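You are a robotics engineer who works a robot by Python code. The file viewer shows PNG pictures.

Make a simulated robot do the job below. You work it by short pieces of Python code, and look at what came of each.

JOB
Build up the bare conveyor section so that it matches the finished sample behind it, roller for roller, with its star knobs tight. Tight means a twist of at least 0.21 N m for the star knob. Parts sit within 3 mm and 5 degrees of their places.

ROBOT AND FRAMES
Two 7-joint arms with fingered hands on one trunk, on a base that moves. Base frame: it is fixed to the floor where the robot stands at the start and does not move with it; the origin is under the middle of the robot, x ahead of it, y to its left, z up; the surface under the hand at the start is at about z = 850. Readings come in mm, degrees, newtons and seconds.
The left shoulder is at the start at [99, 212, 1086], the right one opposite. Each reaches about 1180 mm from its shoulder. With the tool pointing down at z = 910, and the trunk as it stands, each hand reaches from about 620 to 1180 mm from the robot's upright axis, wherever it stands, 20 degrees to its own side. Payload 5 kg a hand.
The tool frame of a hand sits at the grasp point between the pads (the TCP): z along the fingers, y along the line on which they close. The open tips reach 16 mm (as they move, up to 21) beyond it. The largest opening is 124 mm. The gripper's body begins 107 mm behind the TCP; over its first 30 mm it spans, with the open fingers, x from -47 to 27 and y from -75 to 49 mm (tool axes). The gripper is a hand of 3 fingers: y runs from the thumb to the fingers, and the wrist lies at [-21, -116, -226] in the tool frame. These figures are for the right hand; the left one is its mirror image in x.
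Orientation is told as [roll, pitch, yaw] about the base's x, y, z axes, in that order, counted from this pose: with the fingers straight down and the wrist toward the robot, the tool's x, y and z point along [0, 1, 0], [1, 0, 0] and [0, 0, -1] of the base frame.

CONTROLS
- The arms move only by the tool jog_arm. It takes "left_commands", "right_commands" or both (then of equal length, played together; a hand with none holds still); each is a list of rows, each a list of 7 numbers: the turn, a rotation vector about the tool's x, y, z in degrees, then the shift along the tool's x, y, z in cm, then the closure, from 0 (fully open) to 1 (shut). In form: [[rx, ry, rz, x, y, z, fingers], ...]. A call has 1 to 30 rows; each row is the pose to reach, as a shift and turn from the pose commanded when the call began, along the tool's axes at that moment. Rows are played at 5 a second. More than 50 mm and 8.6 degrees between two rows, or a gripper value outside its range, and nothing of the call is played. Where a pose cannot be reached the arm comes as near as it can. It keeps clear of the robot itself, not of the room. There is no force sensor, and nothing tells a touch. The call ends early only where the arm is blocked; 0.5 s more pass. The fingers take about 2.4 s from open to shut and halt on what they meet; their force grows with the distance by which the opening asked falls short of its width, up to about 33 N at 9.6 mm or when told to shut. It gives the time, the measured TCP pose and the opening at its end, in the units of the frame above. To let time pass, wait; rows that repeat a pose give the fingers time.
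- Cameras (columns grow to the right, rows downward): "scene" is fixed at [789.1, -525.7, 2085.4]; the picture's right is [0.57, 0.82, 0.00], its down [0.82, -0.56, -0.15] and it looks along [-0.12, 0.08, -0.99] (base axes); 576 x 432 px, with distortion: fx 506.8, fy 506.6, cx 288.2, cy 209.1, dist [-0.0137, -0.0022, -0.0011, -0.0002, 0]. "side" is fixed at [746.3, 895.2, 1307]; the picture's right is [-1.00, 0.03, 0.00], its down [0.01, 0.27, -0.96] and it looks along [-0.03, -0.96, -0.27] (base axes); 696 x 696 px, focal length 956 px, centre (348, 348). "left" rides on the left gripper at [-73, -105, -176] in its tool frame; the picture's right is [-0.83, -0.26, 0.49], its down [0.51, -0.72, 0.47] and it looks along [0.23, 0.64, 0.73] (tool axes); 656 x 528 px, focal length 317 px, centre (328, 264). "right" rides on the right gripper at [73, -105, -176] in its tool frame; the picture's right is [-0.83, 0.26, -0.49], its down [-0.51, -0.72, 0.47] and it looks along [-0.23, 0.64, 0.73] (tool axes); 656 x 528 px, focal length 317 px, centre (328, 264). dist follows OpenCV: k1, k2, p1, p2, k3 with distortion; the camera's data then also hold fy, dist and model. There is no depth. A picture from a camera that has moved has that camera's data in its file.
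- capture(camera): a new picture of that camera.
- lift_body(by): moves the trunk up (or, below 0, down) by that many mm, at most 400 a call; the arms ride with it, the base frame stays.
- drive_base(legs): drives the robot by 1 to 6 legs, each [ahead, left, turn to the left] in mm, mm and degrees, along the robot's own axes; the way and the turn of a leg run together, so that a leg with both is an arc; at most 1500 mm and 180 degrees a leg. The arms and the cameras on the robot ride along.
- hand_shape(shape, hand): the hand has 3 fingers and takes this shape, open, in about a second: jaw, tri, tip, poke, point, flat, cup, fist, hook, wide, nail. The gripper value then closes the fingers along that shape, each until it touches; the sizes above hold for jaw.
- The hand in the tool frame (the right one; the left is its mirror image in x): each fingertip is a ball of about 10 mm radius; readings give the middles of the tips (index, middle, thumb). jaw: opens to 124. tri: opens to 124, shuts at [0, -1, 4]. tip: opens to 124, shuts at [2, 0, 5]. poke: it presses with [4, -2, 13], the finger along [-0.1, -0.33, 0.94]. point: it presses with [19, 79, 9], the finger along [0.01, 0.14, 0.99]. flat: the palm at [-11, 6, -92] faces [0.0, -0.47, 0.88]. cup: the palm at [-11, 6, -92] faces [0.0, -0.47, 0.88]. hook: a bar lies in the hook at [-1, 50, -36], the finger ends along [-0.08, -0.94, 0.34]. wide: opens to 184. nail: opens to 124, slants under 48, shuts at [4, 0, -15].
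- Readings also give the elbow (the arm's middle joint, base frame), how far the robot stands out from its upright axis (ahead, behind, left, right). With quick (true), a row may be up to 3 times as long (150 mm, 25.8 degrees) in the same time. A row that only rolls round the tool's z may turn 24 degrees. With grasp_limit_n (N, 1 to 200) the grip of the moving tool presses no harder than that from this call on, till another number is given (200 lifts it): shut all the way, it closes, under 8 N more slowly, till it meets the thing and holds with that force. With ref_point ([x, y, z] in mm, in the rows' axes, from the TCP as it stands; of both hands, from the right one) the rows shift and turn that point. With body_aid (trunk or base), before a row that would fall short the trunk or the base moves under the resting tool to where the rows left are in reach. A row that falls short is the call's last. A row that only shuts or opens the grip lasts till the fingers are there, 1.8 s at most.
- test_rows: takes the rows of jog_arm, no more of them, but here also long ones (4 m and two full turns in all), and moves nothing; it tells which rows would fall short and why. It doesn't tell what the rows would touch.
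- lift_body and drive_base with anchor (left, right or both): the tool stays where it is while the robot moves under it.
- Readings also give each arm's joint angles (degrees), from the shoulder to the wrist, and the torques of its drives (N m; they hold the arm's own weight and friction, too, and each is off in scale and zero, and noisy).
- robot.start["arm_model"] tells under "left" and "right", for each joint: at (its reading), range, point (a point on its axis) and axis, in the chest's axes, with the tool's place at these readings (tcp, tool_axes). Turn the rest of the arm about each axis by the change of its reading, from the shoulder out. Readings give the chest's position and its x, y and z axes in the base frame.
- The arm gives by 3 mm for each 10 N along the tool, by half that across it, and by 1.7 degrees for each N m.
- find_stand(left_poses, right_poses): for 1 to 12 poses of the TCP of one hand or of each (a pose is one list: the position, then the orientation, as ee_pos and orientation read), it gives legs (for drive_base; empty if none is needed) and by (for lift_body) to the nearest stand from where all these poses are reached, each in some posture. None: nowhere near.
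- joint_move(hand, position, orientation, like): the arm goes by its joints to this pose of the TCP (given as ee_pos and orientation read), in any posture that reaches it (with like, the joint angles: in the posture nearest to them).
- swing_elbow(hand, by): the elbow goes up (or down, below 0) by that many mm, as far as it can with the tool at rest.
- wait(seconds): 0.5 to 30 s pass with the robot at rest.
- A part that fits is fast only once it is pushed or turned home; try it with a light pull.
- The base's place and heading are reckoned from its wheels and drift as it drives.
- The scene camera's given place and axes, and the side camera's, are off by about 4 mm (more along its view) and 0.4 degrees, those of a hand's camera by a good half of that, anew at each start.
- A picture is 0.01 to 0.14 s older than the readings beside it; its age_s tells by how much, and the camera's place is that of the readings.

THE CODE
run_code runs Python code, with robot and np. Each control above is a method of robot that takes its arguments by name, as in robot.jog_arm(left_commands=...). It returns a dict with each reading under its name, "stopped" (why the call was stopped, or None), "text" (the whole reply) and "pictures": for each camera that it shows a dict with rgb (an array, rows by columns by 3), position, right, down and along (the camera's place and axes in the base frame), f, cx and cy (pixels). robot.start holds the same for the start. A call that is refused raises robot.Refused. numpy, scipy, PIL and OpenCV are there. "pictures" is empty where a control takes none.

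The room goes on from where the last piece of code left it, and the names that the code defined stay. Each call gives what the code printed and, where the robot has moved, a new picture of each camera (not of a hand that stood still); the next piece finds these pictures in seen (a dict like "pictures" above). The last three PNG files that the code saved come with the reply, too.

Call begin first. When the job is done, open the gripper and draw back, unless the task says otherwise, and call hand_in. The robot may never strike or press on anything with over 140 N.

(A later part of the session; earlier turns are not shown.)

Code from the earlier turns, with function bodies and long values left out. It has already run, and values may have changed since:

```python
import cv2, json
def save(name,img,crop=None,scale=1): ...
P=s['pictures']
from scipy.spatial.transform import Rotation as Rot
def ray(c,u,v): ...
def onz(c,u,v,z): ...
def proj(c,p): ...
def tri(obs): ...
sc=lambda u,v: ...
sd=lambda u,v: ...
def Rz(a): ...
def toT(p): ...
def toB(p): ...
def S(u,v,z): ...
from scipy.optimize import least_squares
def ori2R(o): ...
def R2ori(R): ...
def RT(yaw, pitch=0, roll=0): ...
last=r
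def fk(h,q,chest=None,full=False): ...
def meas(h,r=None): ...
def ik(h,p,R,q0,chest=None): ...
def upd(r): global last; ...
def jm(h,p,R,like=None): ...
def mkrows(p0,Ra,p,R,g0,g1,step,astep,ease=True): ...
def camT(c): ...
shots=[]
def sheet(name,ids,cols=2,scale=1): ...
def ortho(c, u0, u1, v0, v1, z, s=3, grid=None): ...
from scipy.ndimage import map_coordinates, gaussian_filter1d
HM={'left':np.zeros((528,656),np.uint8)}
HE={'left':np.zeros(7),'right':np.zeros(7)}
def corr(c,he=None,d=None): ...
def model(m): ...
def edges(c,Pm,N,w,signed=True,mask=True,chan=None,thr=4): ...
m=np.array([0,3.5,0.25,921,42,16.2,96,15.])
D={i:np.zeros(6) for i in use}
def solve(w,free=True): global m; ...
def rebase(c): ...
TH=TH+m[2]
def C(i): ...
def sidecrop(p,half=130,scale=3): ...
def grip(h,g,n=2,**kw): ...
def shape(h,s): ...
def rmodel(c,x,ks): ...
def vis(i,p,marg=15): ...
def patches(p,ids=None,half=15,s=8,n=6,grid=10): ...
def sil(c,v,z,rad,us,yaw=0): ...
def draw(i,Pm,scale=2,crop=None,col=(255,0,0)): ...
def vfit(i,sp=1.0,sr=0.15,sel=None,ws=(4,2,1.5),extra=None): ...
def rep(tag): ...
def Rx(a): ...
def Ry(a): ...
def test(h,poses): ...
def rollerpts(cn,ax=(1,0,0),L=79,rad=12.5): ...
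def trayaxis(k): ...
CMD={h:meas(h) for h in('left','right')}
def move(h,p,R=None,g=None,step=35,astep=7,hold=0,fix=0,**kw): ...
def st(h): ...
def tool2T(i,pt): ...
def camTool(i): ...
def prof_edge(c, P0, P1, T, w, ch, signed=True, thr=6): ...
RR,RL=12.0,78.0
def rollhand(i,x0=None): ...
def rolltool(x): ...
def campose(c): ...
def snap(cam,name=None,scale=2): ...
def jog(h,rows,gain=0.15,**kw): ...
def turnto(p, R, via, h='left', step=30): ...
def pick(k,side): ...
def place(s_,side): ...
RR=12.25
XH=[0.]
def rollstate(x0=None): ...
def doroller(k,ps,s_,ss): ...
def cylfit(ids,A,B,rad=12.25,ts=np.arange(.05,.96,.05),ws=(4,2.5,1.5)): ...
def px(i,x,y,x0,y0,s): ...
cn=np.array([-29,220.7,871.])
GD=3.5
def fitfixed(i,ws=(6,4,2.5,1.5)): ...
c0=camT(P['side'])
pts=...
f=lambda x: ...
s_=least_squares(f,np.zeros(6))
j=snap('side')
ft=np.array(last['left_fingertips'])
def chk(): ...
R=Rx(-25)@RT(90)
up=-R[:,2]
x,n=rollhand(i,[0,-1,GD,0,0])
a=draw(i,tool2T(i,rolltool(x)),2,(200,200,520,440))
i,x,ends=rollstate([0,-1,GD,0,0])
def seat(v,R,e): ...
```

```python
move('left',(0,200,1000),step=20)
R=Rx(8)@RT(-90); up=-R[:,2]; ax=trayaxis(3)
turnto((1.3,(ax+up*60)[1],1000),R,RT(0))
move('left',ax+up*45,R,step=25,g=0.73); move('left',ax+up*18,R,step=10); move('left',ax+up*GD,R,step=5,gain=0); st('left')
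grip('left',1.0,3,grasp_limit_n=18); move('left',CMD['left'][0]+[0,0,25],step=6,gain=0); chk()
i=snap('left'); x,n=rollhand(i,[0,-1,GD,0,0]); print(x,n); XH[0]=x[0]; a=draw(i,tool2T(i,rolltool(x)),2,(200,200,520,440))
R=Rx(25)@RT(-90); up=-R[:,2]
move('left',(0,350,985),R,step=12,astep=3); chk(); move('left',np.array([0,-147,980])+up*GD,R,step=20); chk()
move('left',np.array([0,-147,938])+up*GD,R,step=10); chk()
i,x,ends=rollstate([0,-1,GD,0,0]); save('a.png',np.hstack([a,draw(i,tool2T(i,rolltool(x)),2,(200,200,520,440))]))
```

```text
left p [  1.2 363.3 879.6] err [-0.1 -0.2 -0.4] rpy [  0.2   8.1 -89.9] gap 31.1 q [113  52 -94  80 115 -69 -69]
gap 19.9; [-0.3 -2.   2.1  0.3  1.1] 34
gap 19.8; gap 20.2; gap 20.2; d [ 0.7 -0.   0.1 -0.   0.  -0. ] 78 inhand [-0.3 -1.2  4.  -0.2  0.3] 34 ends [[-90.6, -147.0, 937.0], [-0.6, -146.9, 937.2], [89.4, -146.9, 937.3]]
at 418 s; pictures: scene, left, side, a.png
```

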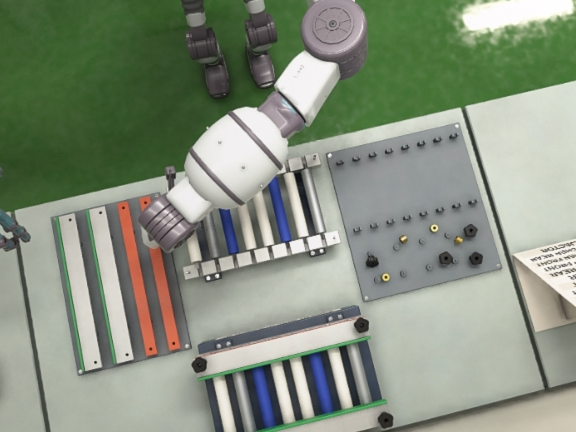

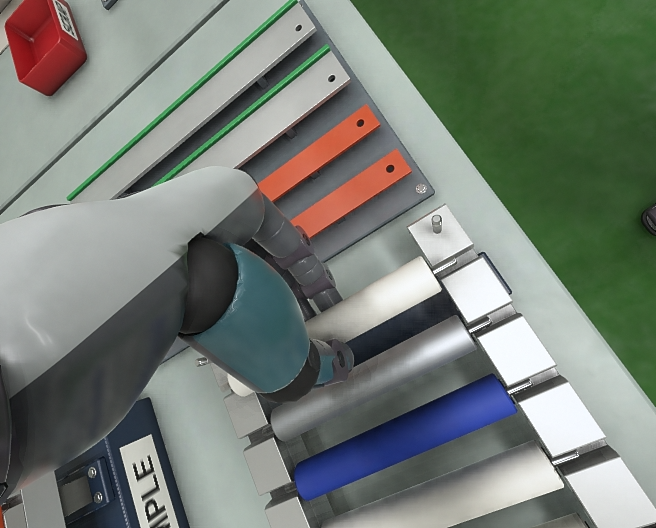

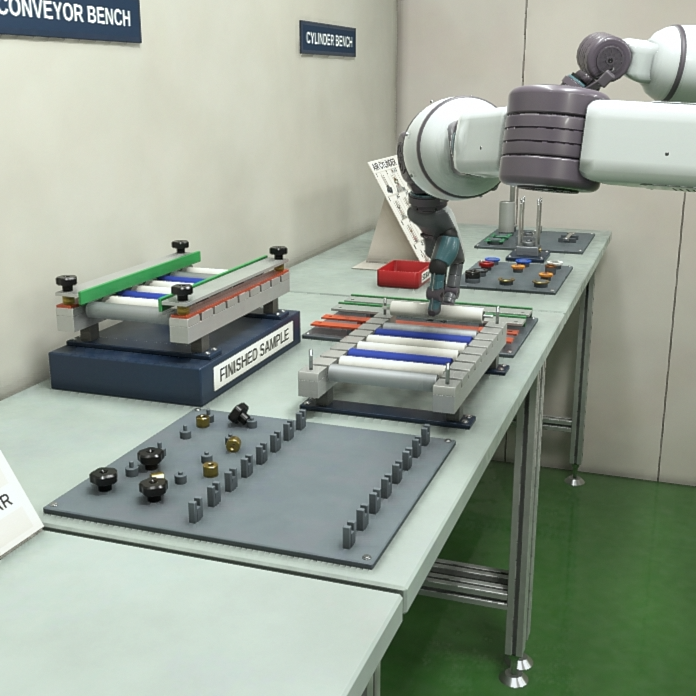

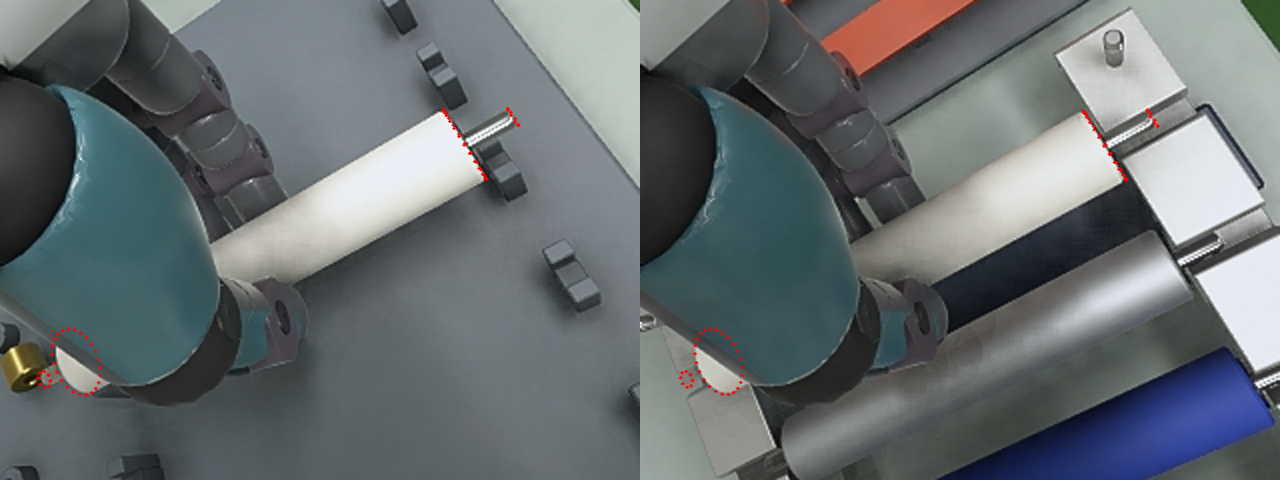

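```python
seat(-147,R,(0.6,0))
move('left',(0,-150,1020),step=20); move('left',(-20,400,1080),RT(-40))
j=snap('scene'); save('a.png',shots[j]['rgb'],(140,130,420,432),4)
```

```text
gap 20.2; d [ 0.1 -0.4  0.2 -0.1 -0.  -0.1] 78 inhand [-0.3 -1.5  3.4 -0.1  0.6] 33 ends [[-90.8, -147.1, 926.2], [-0.8, -147.0, 925.8], [89.2, -146.9, 925.5]]
left p [   0.7 -149.4  913.9] err [-0.1 -0.8 -1.2] rpy [  0.1  25.1 -90.2] gap 20.2 q [ 120    0 -100   61  102  -72  -31]
gap 20.2; d [ 0.4  0.   0.8 -0.  -0.   0. ] 72 inhand [-0.3 -1.7  2.8  0.1  0.8] 34 ends [[-90.0, -147.2, 913.3], [-0.0, -147.2, 912.8], [90.0, -147.3, 912.3]]
at 429 s; pictures: scene, left, side, b.png, a.png
```

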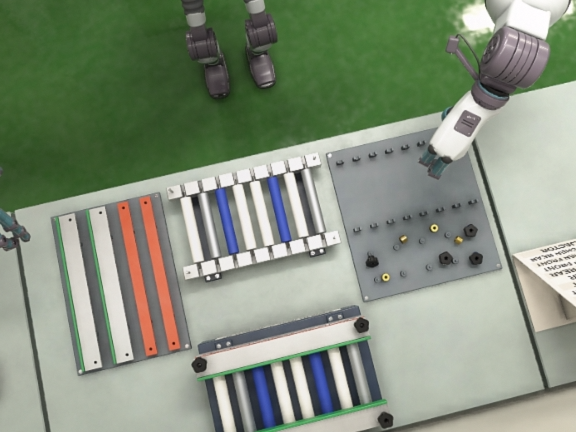

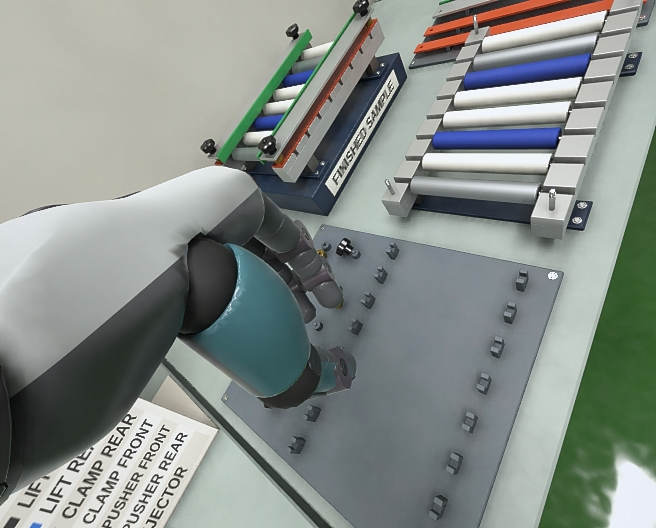

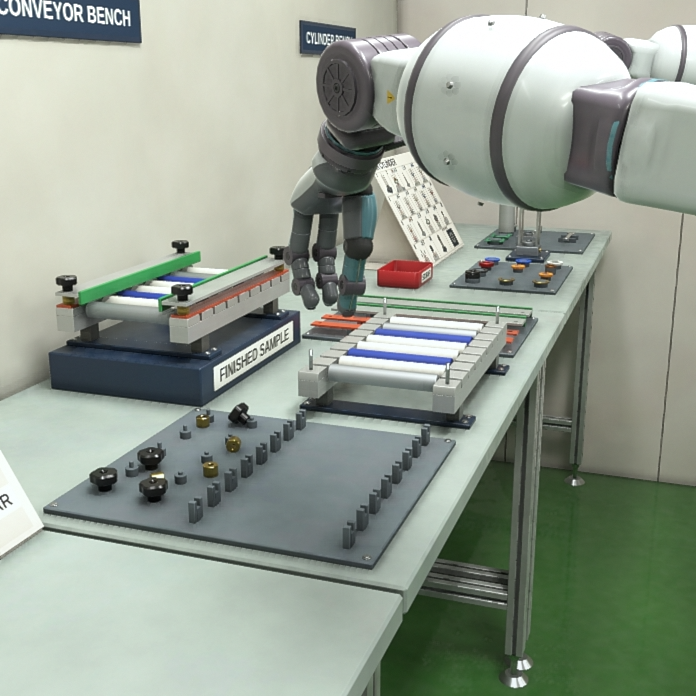

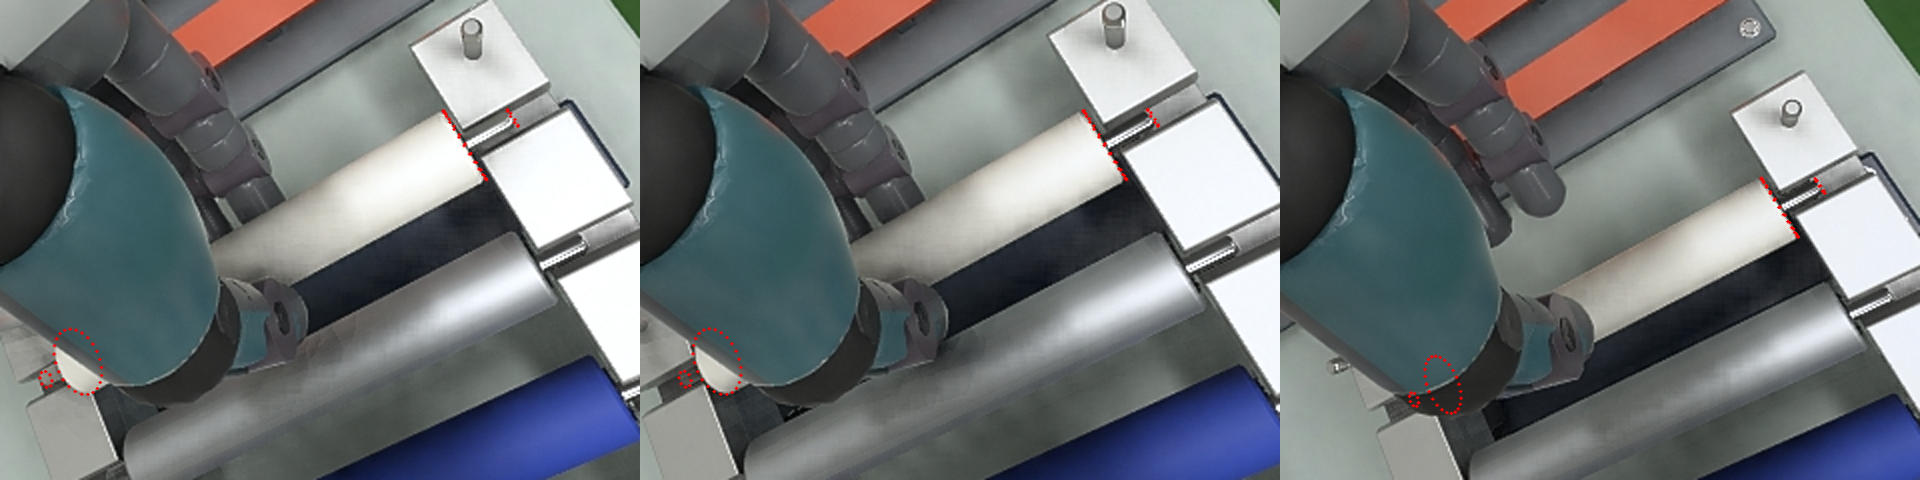

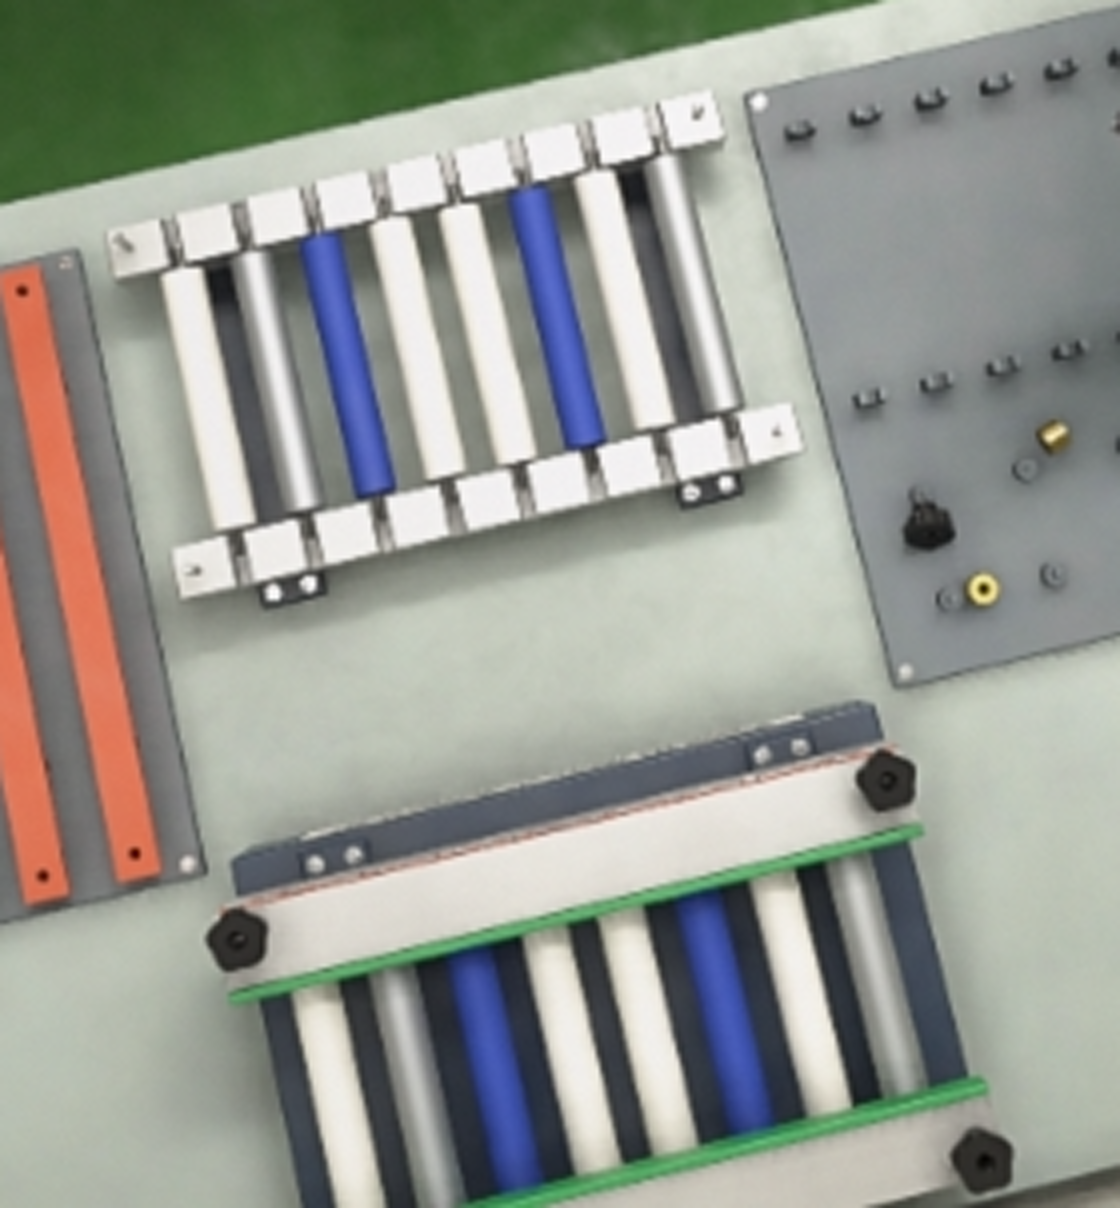

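```python
save('a.png',np.vstack([patches(p,ids,half=18,s=6.5) for p,ids in[((-96,171,919.5),None),((96,-171,919.5),None),((-96,-171,945),None),((-99,-253,868),None),((243,-255,868),None),((-99,-363,872),None)]]))
def around(i,p,half,scale,pts=None):
    u,v=proj(C(i),p).astype(int); H,W=shots[i]['rgb'].shape[:2]
    u=int(np.clip(u,half,W-half)); v=int(np.clip(v,half,H-half))
    im=draw(i,np.zeros((0,3)) if pts is None else pts,scale,(u-half,v-half,u+half,v+half)); cv2.putText(im,f'{i} ({u-half},{v-half}) x{scale}',(3,14),0,0.5,(255,255,0),1); return im
save('b.png',np.hstack([around(13,(290,171,1000),70,5),around(18,(290,-171,1000),70,5)]))
```

```text
at 429 s; pictures: a.png, b.png
```

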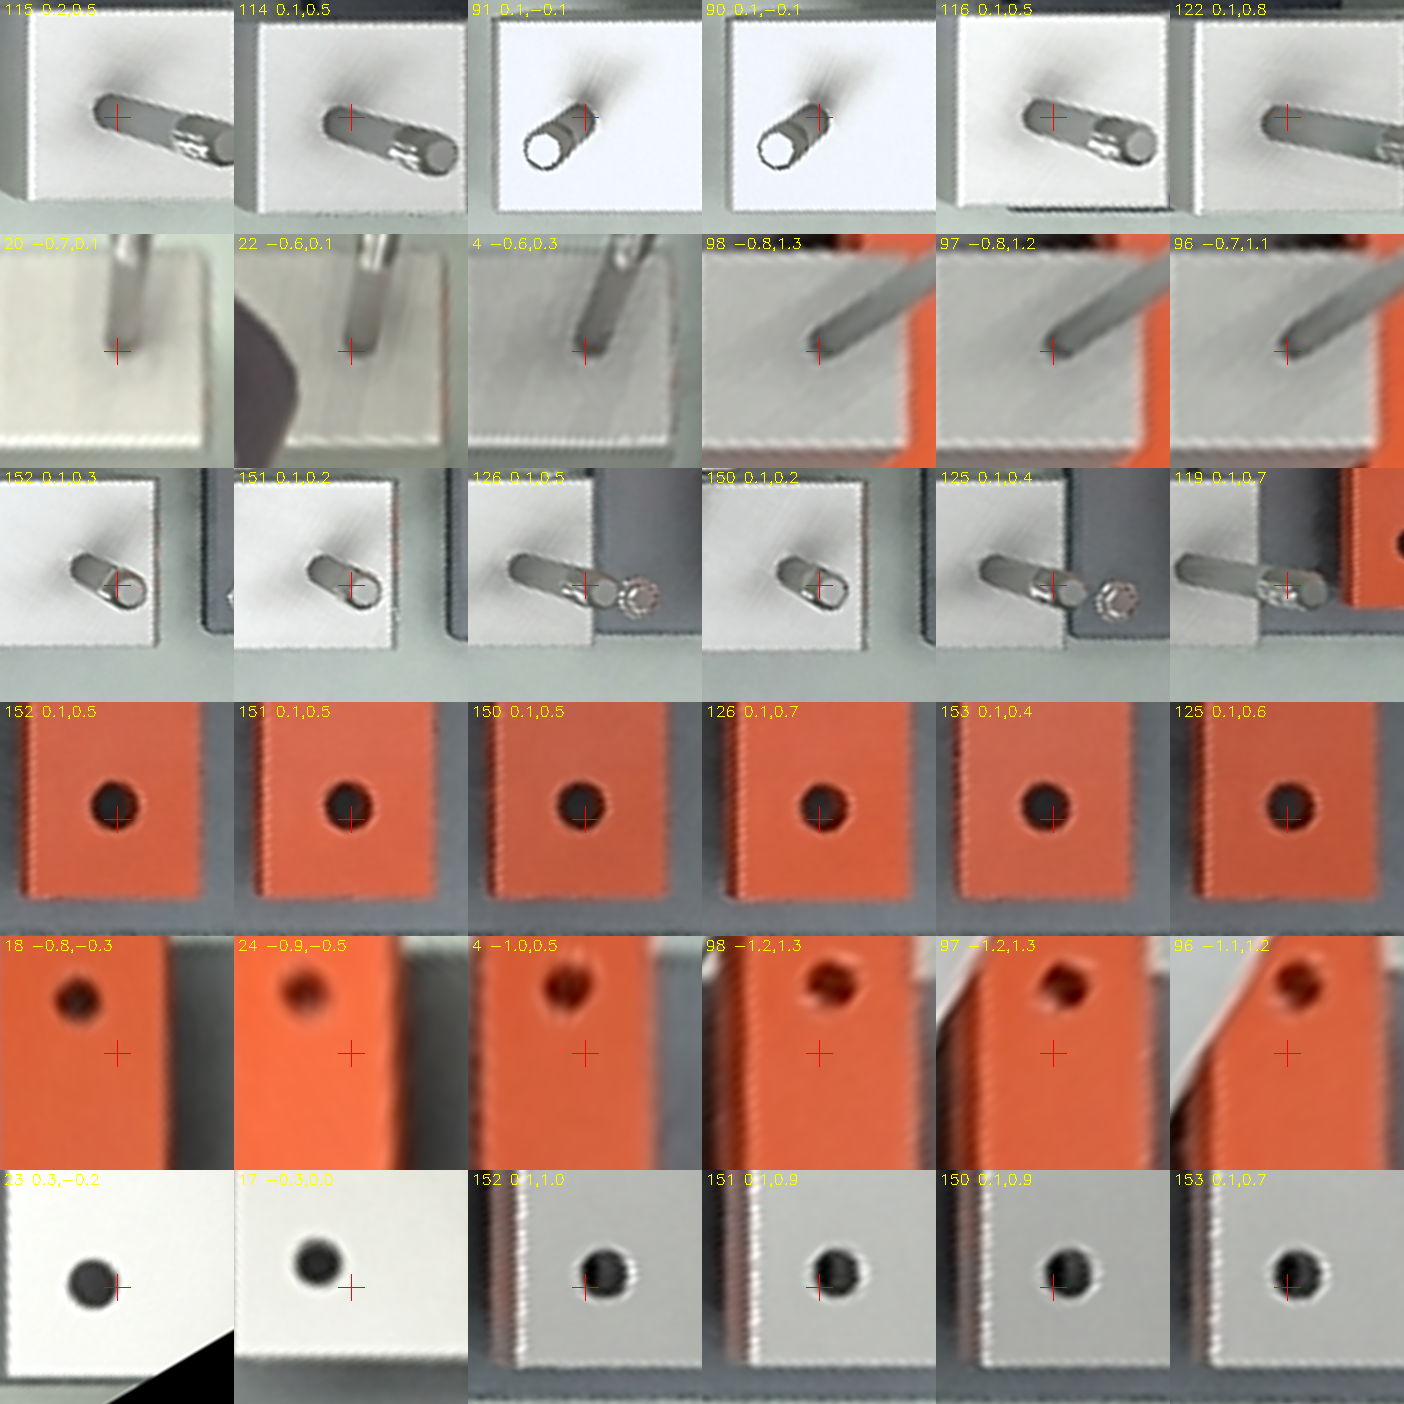

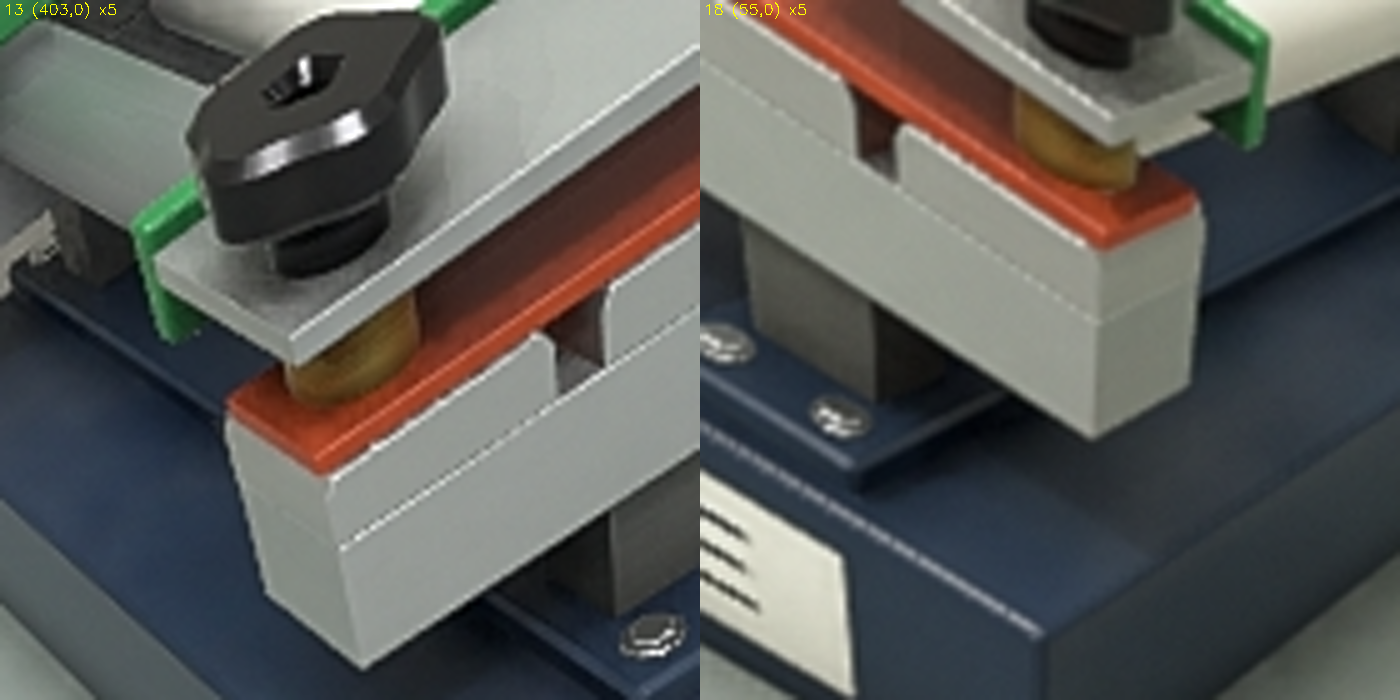

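```python
def circfit(c,p,r0,n=24,w=3.0,dark=True,ch=None,Rm=np.eye(3),fixr=False):
    # fit circle lying in the plane (Rm x,y) through p; returns centre, radius, count
    p=np.array(p,float); x=np.array([0,0,r0]); t=np.linspace(0,2*np.pi,n,endpoint=False)
    N=np.cos(t)[:,None]*Rm[:,0]+np.sin(t)[:,None]*Rm[:,1]; T=np.cross(Rm[:,2],N)
    g=c['rgb'].astype(float).max(2) if ch is None else ch
    g=-g if dark else g
    mod=lambda x:p+x[0]*Rm[:,0]+x[1]*Rm[:,1]+x[2]*N
    for ww in(w,w*.6,1.25):
        P0=mod(x); uv=proj(c,P0); tt=proj(c,P0+T*.2)-uv; tt/=np.linalg.norm(tt,axis=1,keepdims=True)
        nn=np.stack([tt[:,1],-tt[:,0]],-1); nn*=np.sign((nn*(proj(c,P0+N*.2)-uv)).sum(1))[:,None]
        ss=np.arange(-ww-2,ww+2.01,.25); q=uv[:,None]+ss[None,:,None]*nn[:,None]
        d=-gaussian_filter1d(map_coordinates(g,[q[...,1],q[...,0]],order=1,mode='nearest'),2.,axis=1,order=1)*4
        j=d[:,8:-8].argmax(1); ii=np.arange(n); ok=(j>0)&(j<len(ss)-17)&(d[ii,j+8]>8)
        if ok.sum()<6: return None
        a,b,c_=d[ii,j+7],d[ii,j+8],d[ii,j+9]; off=ss[j+8]+.125*(a-c_)/np.minimum(a-2*b+c_,-1e-6); qq=uv+off[:,None]*nn
        x=least_squares(lambda x:np.r_[((proj(c,mod(x))-qq)*nn).sum(1)[ok],(x[2]-r0)*(10 if fixr else .05)],x,loss='soft_l1',f_scale=.4).x
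    return p+x[0]*Rm[:,0]+x[1]*Rm[:,1],x[2],int(ok.sum())
def trihole(p,ids=None,r0=3.7,maxd=420):
    p=np.array(p,float)
    for it in range(3):
        obs=[];rs=[]
        for i in (ids or range(len(shots))):
            if i==8 or shots[i]['cam'] not in HM or (ids is None and i not in D and i!=18) or not vis(i,p): continue
            c=C(i); dv=c['position']-p
            if np.linalg.norm(dv)>maxd or dv[2]/np.linalg.norm(dv)<0.62: continue
            o=circfit(c,p,r0)
            if o and o[2]>=18 and abs(o[1]-r0)<.8: obs.append((c,*proj(c,o[0]))); rs.append(o[1])
        if len(obs)<2: return p,len(obs)
        p,res=tri(obs)
    return p,len(obs),round(float(np.median(rs)),2),round(float(np.std(res)),2)
np.set_printoptions(precision=2)
for p in[(-97,-249.5,875),(245,-250,875),(-97,-304.5,875),(245,-305,875),(-97,-359.5,877),(245,-360,877),(-97,-435,877),(245,-435,877)]:
    print(trihole(p,maxd=520))
```

```text
(array([ -96.67, -249.61,  874.29]), 26, 3.49, 0.44)
(array([ 247.98, -250.54,  872.74]), 4, 3.23, 0.24)
(array([ -96.6 , -304.47,  874.25]), 20, 3.49, 0.49)
(array([ 248.57, -305.54,  871.99]), 2, 3.17, 0.19)
(array([ -96.58, -359.61,  878.99]), 15, 3.5, 0.63)
(array([ 247.12, -360.96,  878.96]), 2, 3.24, 0.27)
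(array([ -96.66, -434.11,  878.76]), 6, 3.43, 0.51)
(array([ 245., -435.,  877.]), 1)
at 429 s; pictures: none, as the robot has not moved
```

```python
def vsil(c,u,v,rad,zs):
    d=c['position'][:2]-[u,v]; L=np.linalg.norm(d); e1=np.r_[d/L,0]; e2=np.array([-e1[1],e1[0],0]); cb=rad/L; sb=np.sqrt(1-cb*cb)
    N=np.array([cb*e1+s_*sb*e2 for s_ in(1,-1) for z in zs]); P0=np.array([[u,v,z] for s_ in(1,-1) for z in zs])+rad*N
    return P0,P0+N*.3,np.tile([0,0,1.],(len(P0),1))
def studfit(u,v,zs=np.arange(922,934,2.),r0=2.6,ids=None):
    x=np.array([u,v,r0])
    ids=ids or [i for i in D if shots[i]['cam'] in HM and np.abs(D[i]).max()>0 and vis(i,(u,v,919.5)) and vis(i,(u,v,945)) and np.linalg.norm(C(i)['position']-[u,v,930])<340 and np.linalg.norm(C(i)['position'][:2]-[u,v])>60]
    for w in(2,1.3,1):
        obs={i:prof_edge(C(i),*vsil(C(i),*x,zs),w,-shots[i]['rgb'].astype(float).mean(2),True) for i in ids}
        f=lambda x:np.concatenate([((proj(C(i),vsil(C(i),*x,zs)[0])-obs[i][1])*obs[i][2]).sum(1)[obs[i][0]] for i in ids])
        x=least_squares(f,x,loss='cauchy',f_scale=.5).x
    return x,len(ids),len(f(x))
for u,v in[(-96,172),(96,172),(-96,-172),(96,-172)]: print(studfit(u,v))
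pts=lambda u,v:np.array([[u,v,z] for z in(919.5,930,940,945,950)])
save('a.png',np.hstack([around(10,(-96,172,938),28,9,pts(-96,172)),around(14,(96,172,938),28,9,pts(96,172)),around(23,(-96,-172,938),28,9,pts(-96,-172))]))
```

```text
(array([-96.7 , 171.85,   2.73]), 11, 128)
(array([ 97.05, 171.83,   2.73]), 9, 108)
(array([ -96.65, -171.99,    2.71]), 19, 225)
(array([  98.5 , -172.32,    2.7 ]), 3, 36)
at 429 s; pictures: a.png
```

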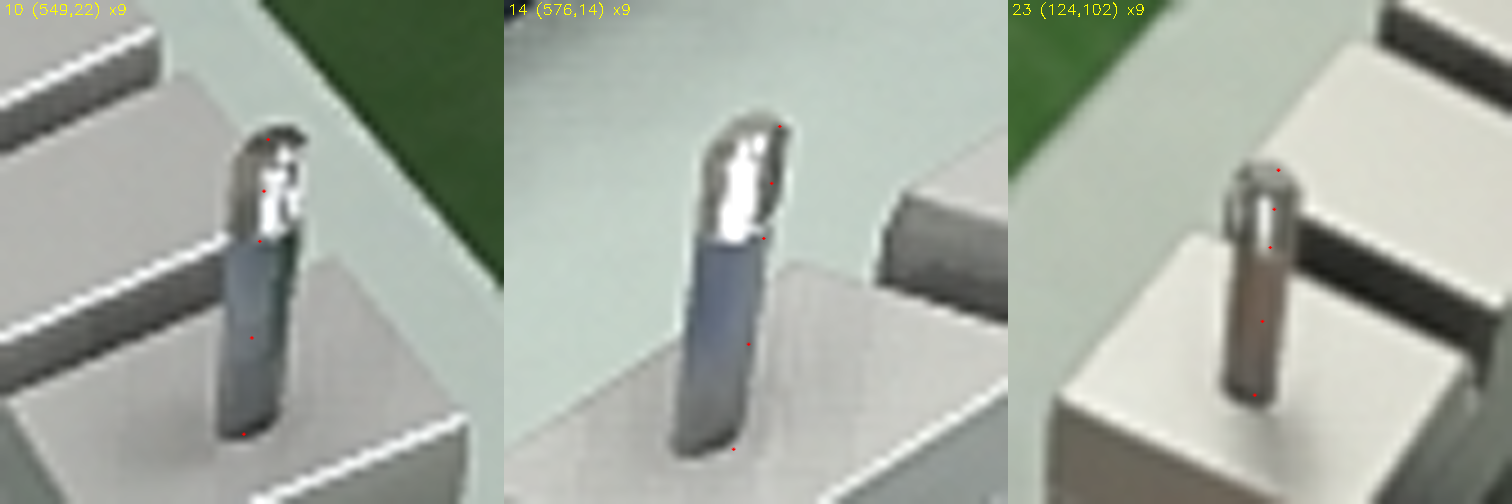

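```python
np.set_printoptions(precision=1)
def jm(h,p,R,like=None):
    kw=dict(hand=h,position=[float(x) for x in toB(p)],orientation=[float(x) for x in R2ori(Rz(TH)@R)])
    if like is not None: kw['like']=[float(x) for x in like]
    r=upd(robot.joint_move(**kw)); CMD[h]=(np.array(p,float),R) if not r.get('stopped') else meas(h); return r
CMD['right']=meas('right')
move('right',(0,-330,1180),RT(0)); st('right')
r=jm('right',(20,-300,1180),RT(0),like=[115,50,-75,90,70,-75,30]); st('right'); print(toT(last['right_elbow']))
```

```text
right p [  -0.5 -329.9 1179.4] err [-0.4  0.1 -0.5] rpy [-0.1  0.2 -0.1] gap 123.6 q [-10 123  43 100  92 -55  39]
right p [  20.9 -300.1 1180.2] err [ 0.9 -0.1  0.2] rpy [ 0.   0.1 -0.2] gap 123.6 q [117  59 -66  98  70 -84  37]
[-429.1 -551.1 1233.2]
at 438 s; pictures: scene, right, side
```

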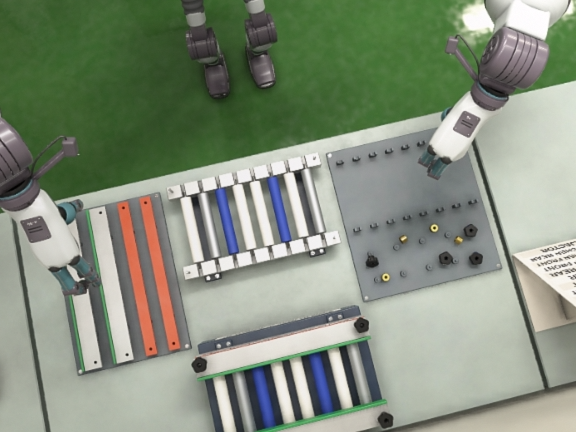

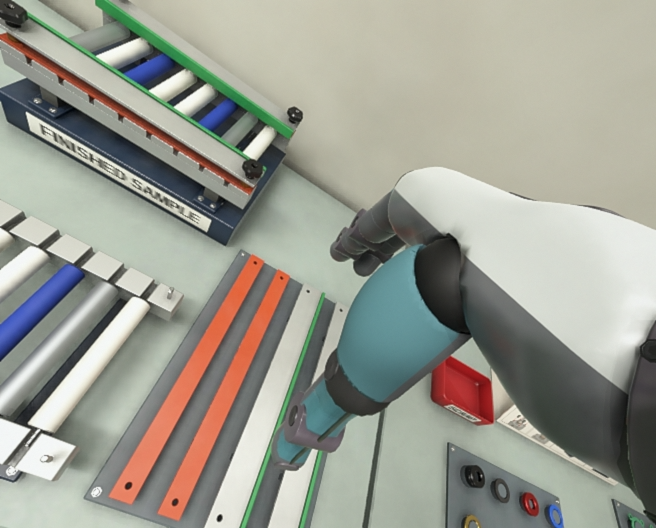

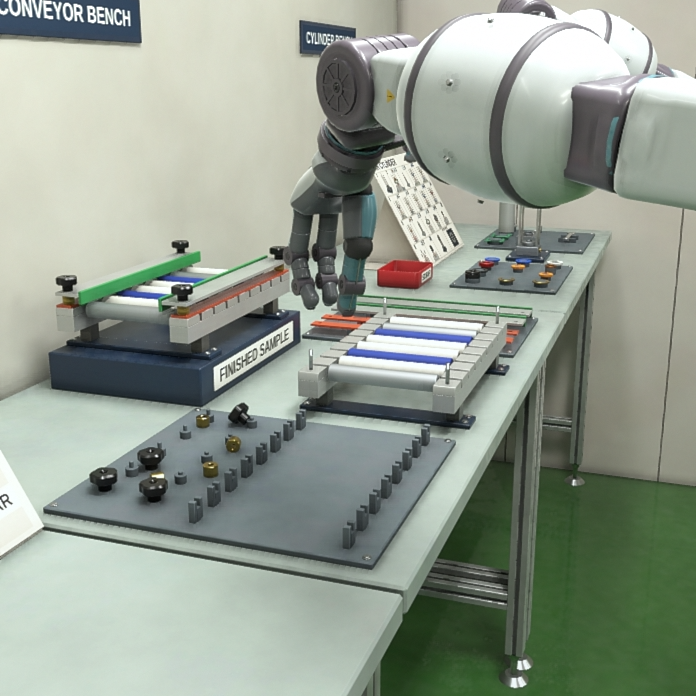

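```python
def vpose(i):
    p,R=shots[i]['pose']; d=D.get(i,np.zeros(6)); return p+d[:3],Rot.from_rotvec(d[3:],degrees=True).as_matrix()@R
def vsync(h,gain=0.7,minn=40,**kw):
    i=snap(h); d,n=vfit(i,**kw); p,R=vpose(i); p0,Ra=CMD[h]
    print('vis-cmd',np.round(p-p0,1),np.round(Rot.from_matrix(R@Ra.T).as_rotvec(degrees=True),2),n)
    if n>=minn and np.linalg.norm(p-p0)<4: CMD[h]=(p0+gain*(p-p0),Rot.from_rotvec(gain*Rot.from_matrix(R@Ra.T).as_rotvec()).as_matrix()@Ra)
    return i
def strippts(cn,Rm,y0=-13,y1=13):
    t=np.linspace(0,2*np.pi,12,endpoint=False); xs=np.arange(-185,186,18.5)
    L=[[x,y,0] for x in xs for y in(y0,y1)]+[[s_*172+3.6*np.cos(a),3.6*np.sin(a),0] for s_ in(1,-1) for a in t]
    return np.array(cn)+np.array(L)@Rm.T
R=Rx(8)@RT(90); up=-R[:,2]; cn=np.array([75.5,-250,872.8])
move('right',(60,-265,1010),R,g=0.742); st('right'); vsync('right')
move('right',cn+up*3.5+[0,-3,75],R,step=20); st('right'); i=vsync('right')
save('a.png',draw(i,strippts(cn+[0,0,1.5],Rz(0)),2))
```

```text
right p [  60.8 -265.5 1011. ] err [ 0.6 -0.4  0.9] rpy [-0.1 -8.3 90.1] gap 30.5 q [103  45 -60  63 115 -89 -73]
vis-cmd [-0.3 -0.2  0.8] [ 0.  0. -0.] 79
right p [  75.  -253.1  949.7] err [-0.4  0.3 -1.3] rpy [ 0.  -8.1 89.9] gap 30.5 q [100  42 -61  58 114 -86 -77]
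vis-cmd [ 0.4 -1.1 -0.5] [0.  0.1 0. ] 84
at 443 s; pictures: scene, right, side, a.png
```

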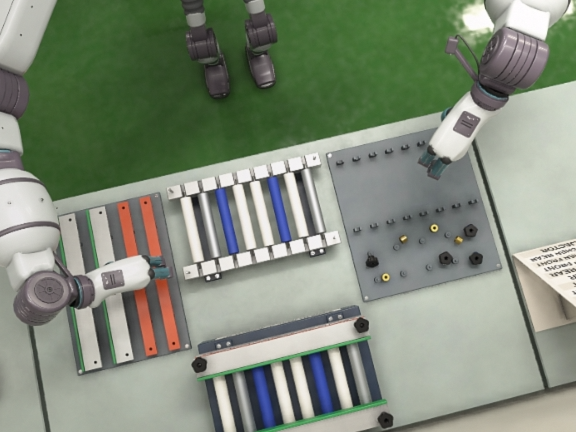

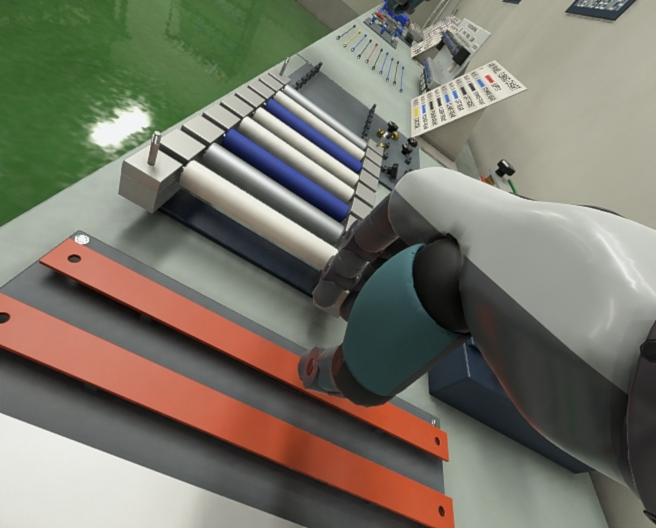

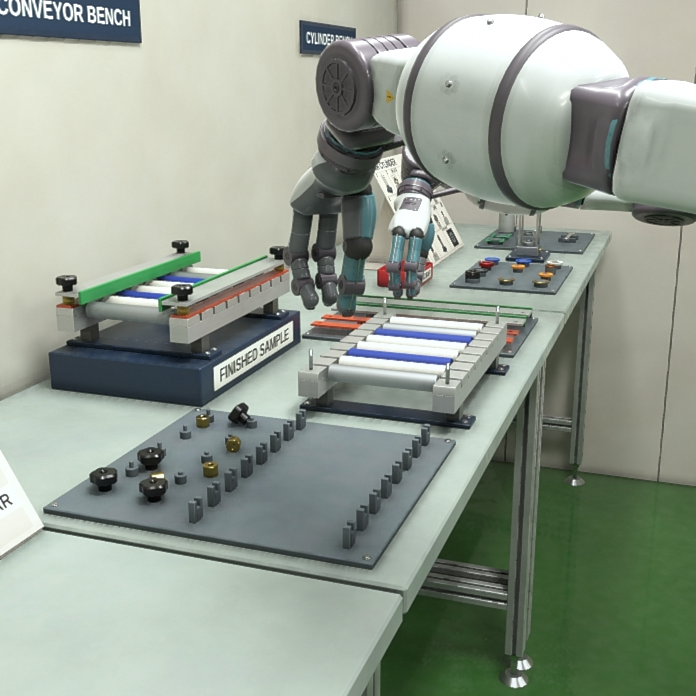

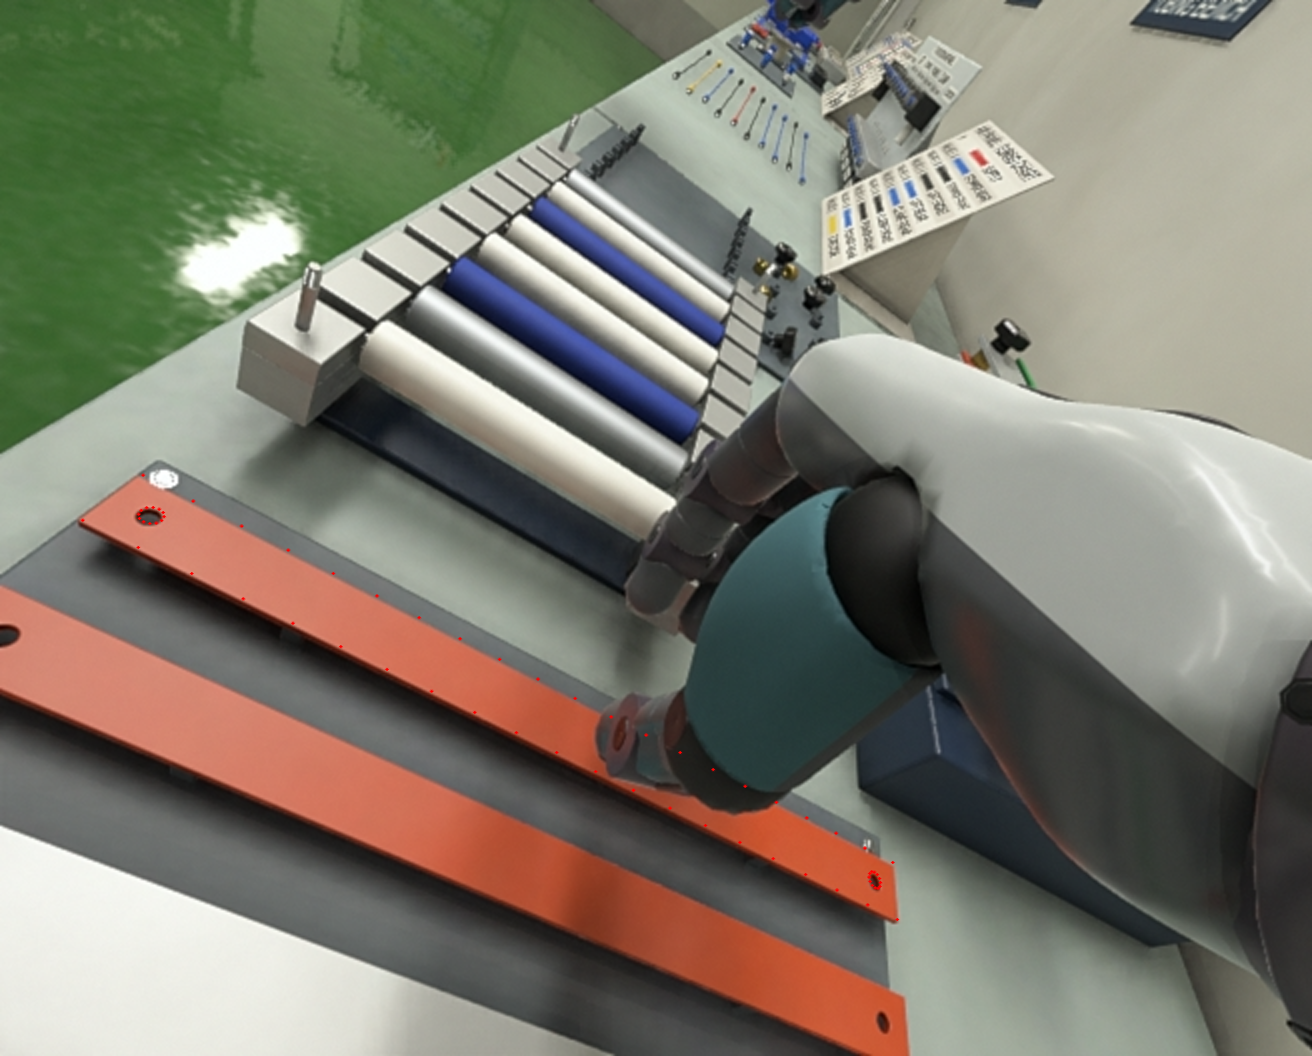

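```python
Rs=R.T@Rz(180) if False else None
def holes_hand(i,guess,Rm,r0=3.55,w=4):
    c=camTool(i); out=[]
    for g in guess:
        o=circfit(c,g,r0,Rm=Rm,w=w,fixr=False); out.append(o)
    return out
move('right',cn+up*3.5+[0,-2,20],R,step=10,gain=0); st('right'); vsync('right')
move('right',cn+up*3.5,R,step=5,gain=0); st('right'); print(last['right_fingertips']); i0=snap('right')
grip('right',1.0,3,grasp_limit_n=15); st('right'); print(last['right_fingertips']); i1=snap('right')
# strip frame in tool axes: x along tool x, z = bench up
Rm=R.T@Rz(180); top=R.T@(-up*3.5+np.array([0,0,1.5])); g=[top+172*Rm[:,0],top-172*Rm[:,0]]; print(g)
print(holes_hand(i0,g,Rm)); print(holes_hand(i1,g,Rm))
move('right',cn+up*3.5+[0,-1,15],R,step=4,gain=0); st('right'); print(last['right_fingertips']); i2=snap('right'); print(holes_hand(i2,g,Rm))
save('a.png',draw(i2,tool2T(i2,strippts(top,Rm)),2))
```

```text
right p [  74.1 -251.6  896.6] err [-1.4  0.9  0.3] rpy [-0.1 -8.1 89.9] gap 30.5 q [ 97  41 -61  57 113 -84 -80]
vis-cmd [-0.5  0.9  0.5] [ 0.  -0.2 -0.1] 97
right p [  76.2 -252.2  878.4] err [ 0.7 -1.7  2.1] rpy [-0.1 -7.9 90. ] gap 30.6 q [ 96  40 -61  56 113 -83 -81]
[[7.8, 25.1, 6.1], [-15.2, 25.3, 5.4], [-0.3, -27.0, 3.5]]
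right p [  76.4 -251.9  877.6] err [ 0.9 -1.5  1.3] rpy [-0.1 -8.  90. ] gap 23.1 q [ 96  40 -61  56 113 -83 -81]
[[9.0, 20.3, 4.6], [-16.1, 19.9, 5.1], [0.6, -22.3, 3.1]]
[array([172. ,   0.2,   2. ]), array([-172. ,    0.2,    2. ])]
[(array([170.1,  -1.4,   1.8]), np.float64(3.5814456271133364), 24), (array([-167.8,   -1.9,    1.7]), np.float64(3.291350736714171), 24)]
[(array([171. ,  -0.7,   1.9]), np.float64(3.554743393085768), 24), (array([-169. ,   -4. ,    1.4]), np.float64(2.996282063805812), 20)]
right p [  75.7 -251.3  891.1] err [ 0.2  0.2 -0.2] rpy [ 0. -8. 90.] gap 22.8 q [ 96  41 -61  57 113 -84 -80]
[[9.0, 20.3, 4.6], [-16.1, 19.9, 5.1], [-0.7, -21.1, 3.7]]
[(array([170.3,  -1.8,   1.7]), np.float64(2.3851304389349974), 12), (array([-171.9,   -2.9,    1.6]), np.float64(3.2543453223223526), 24)]
at 449 s; pictures: scene, right, side, a.png
```

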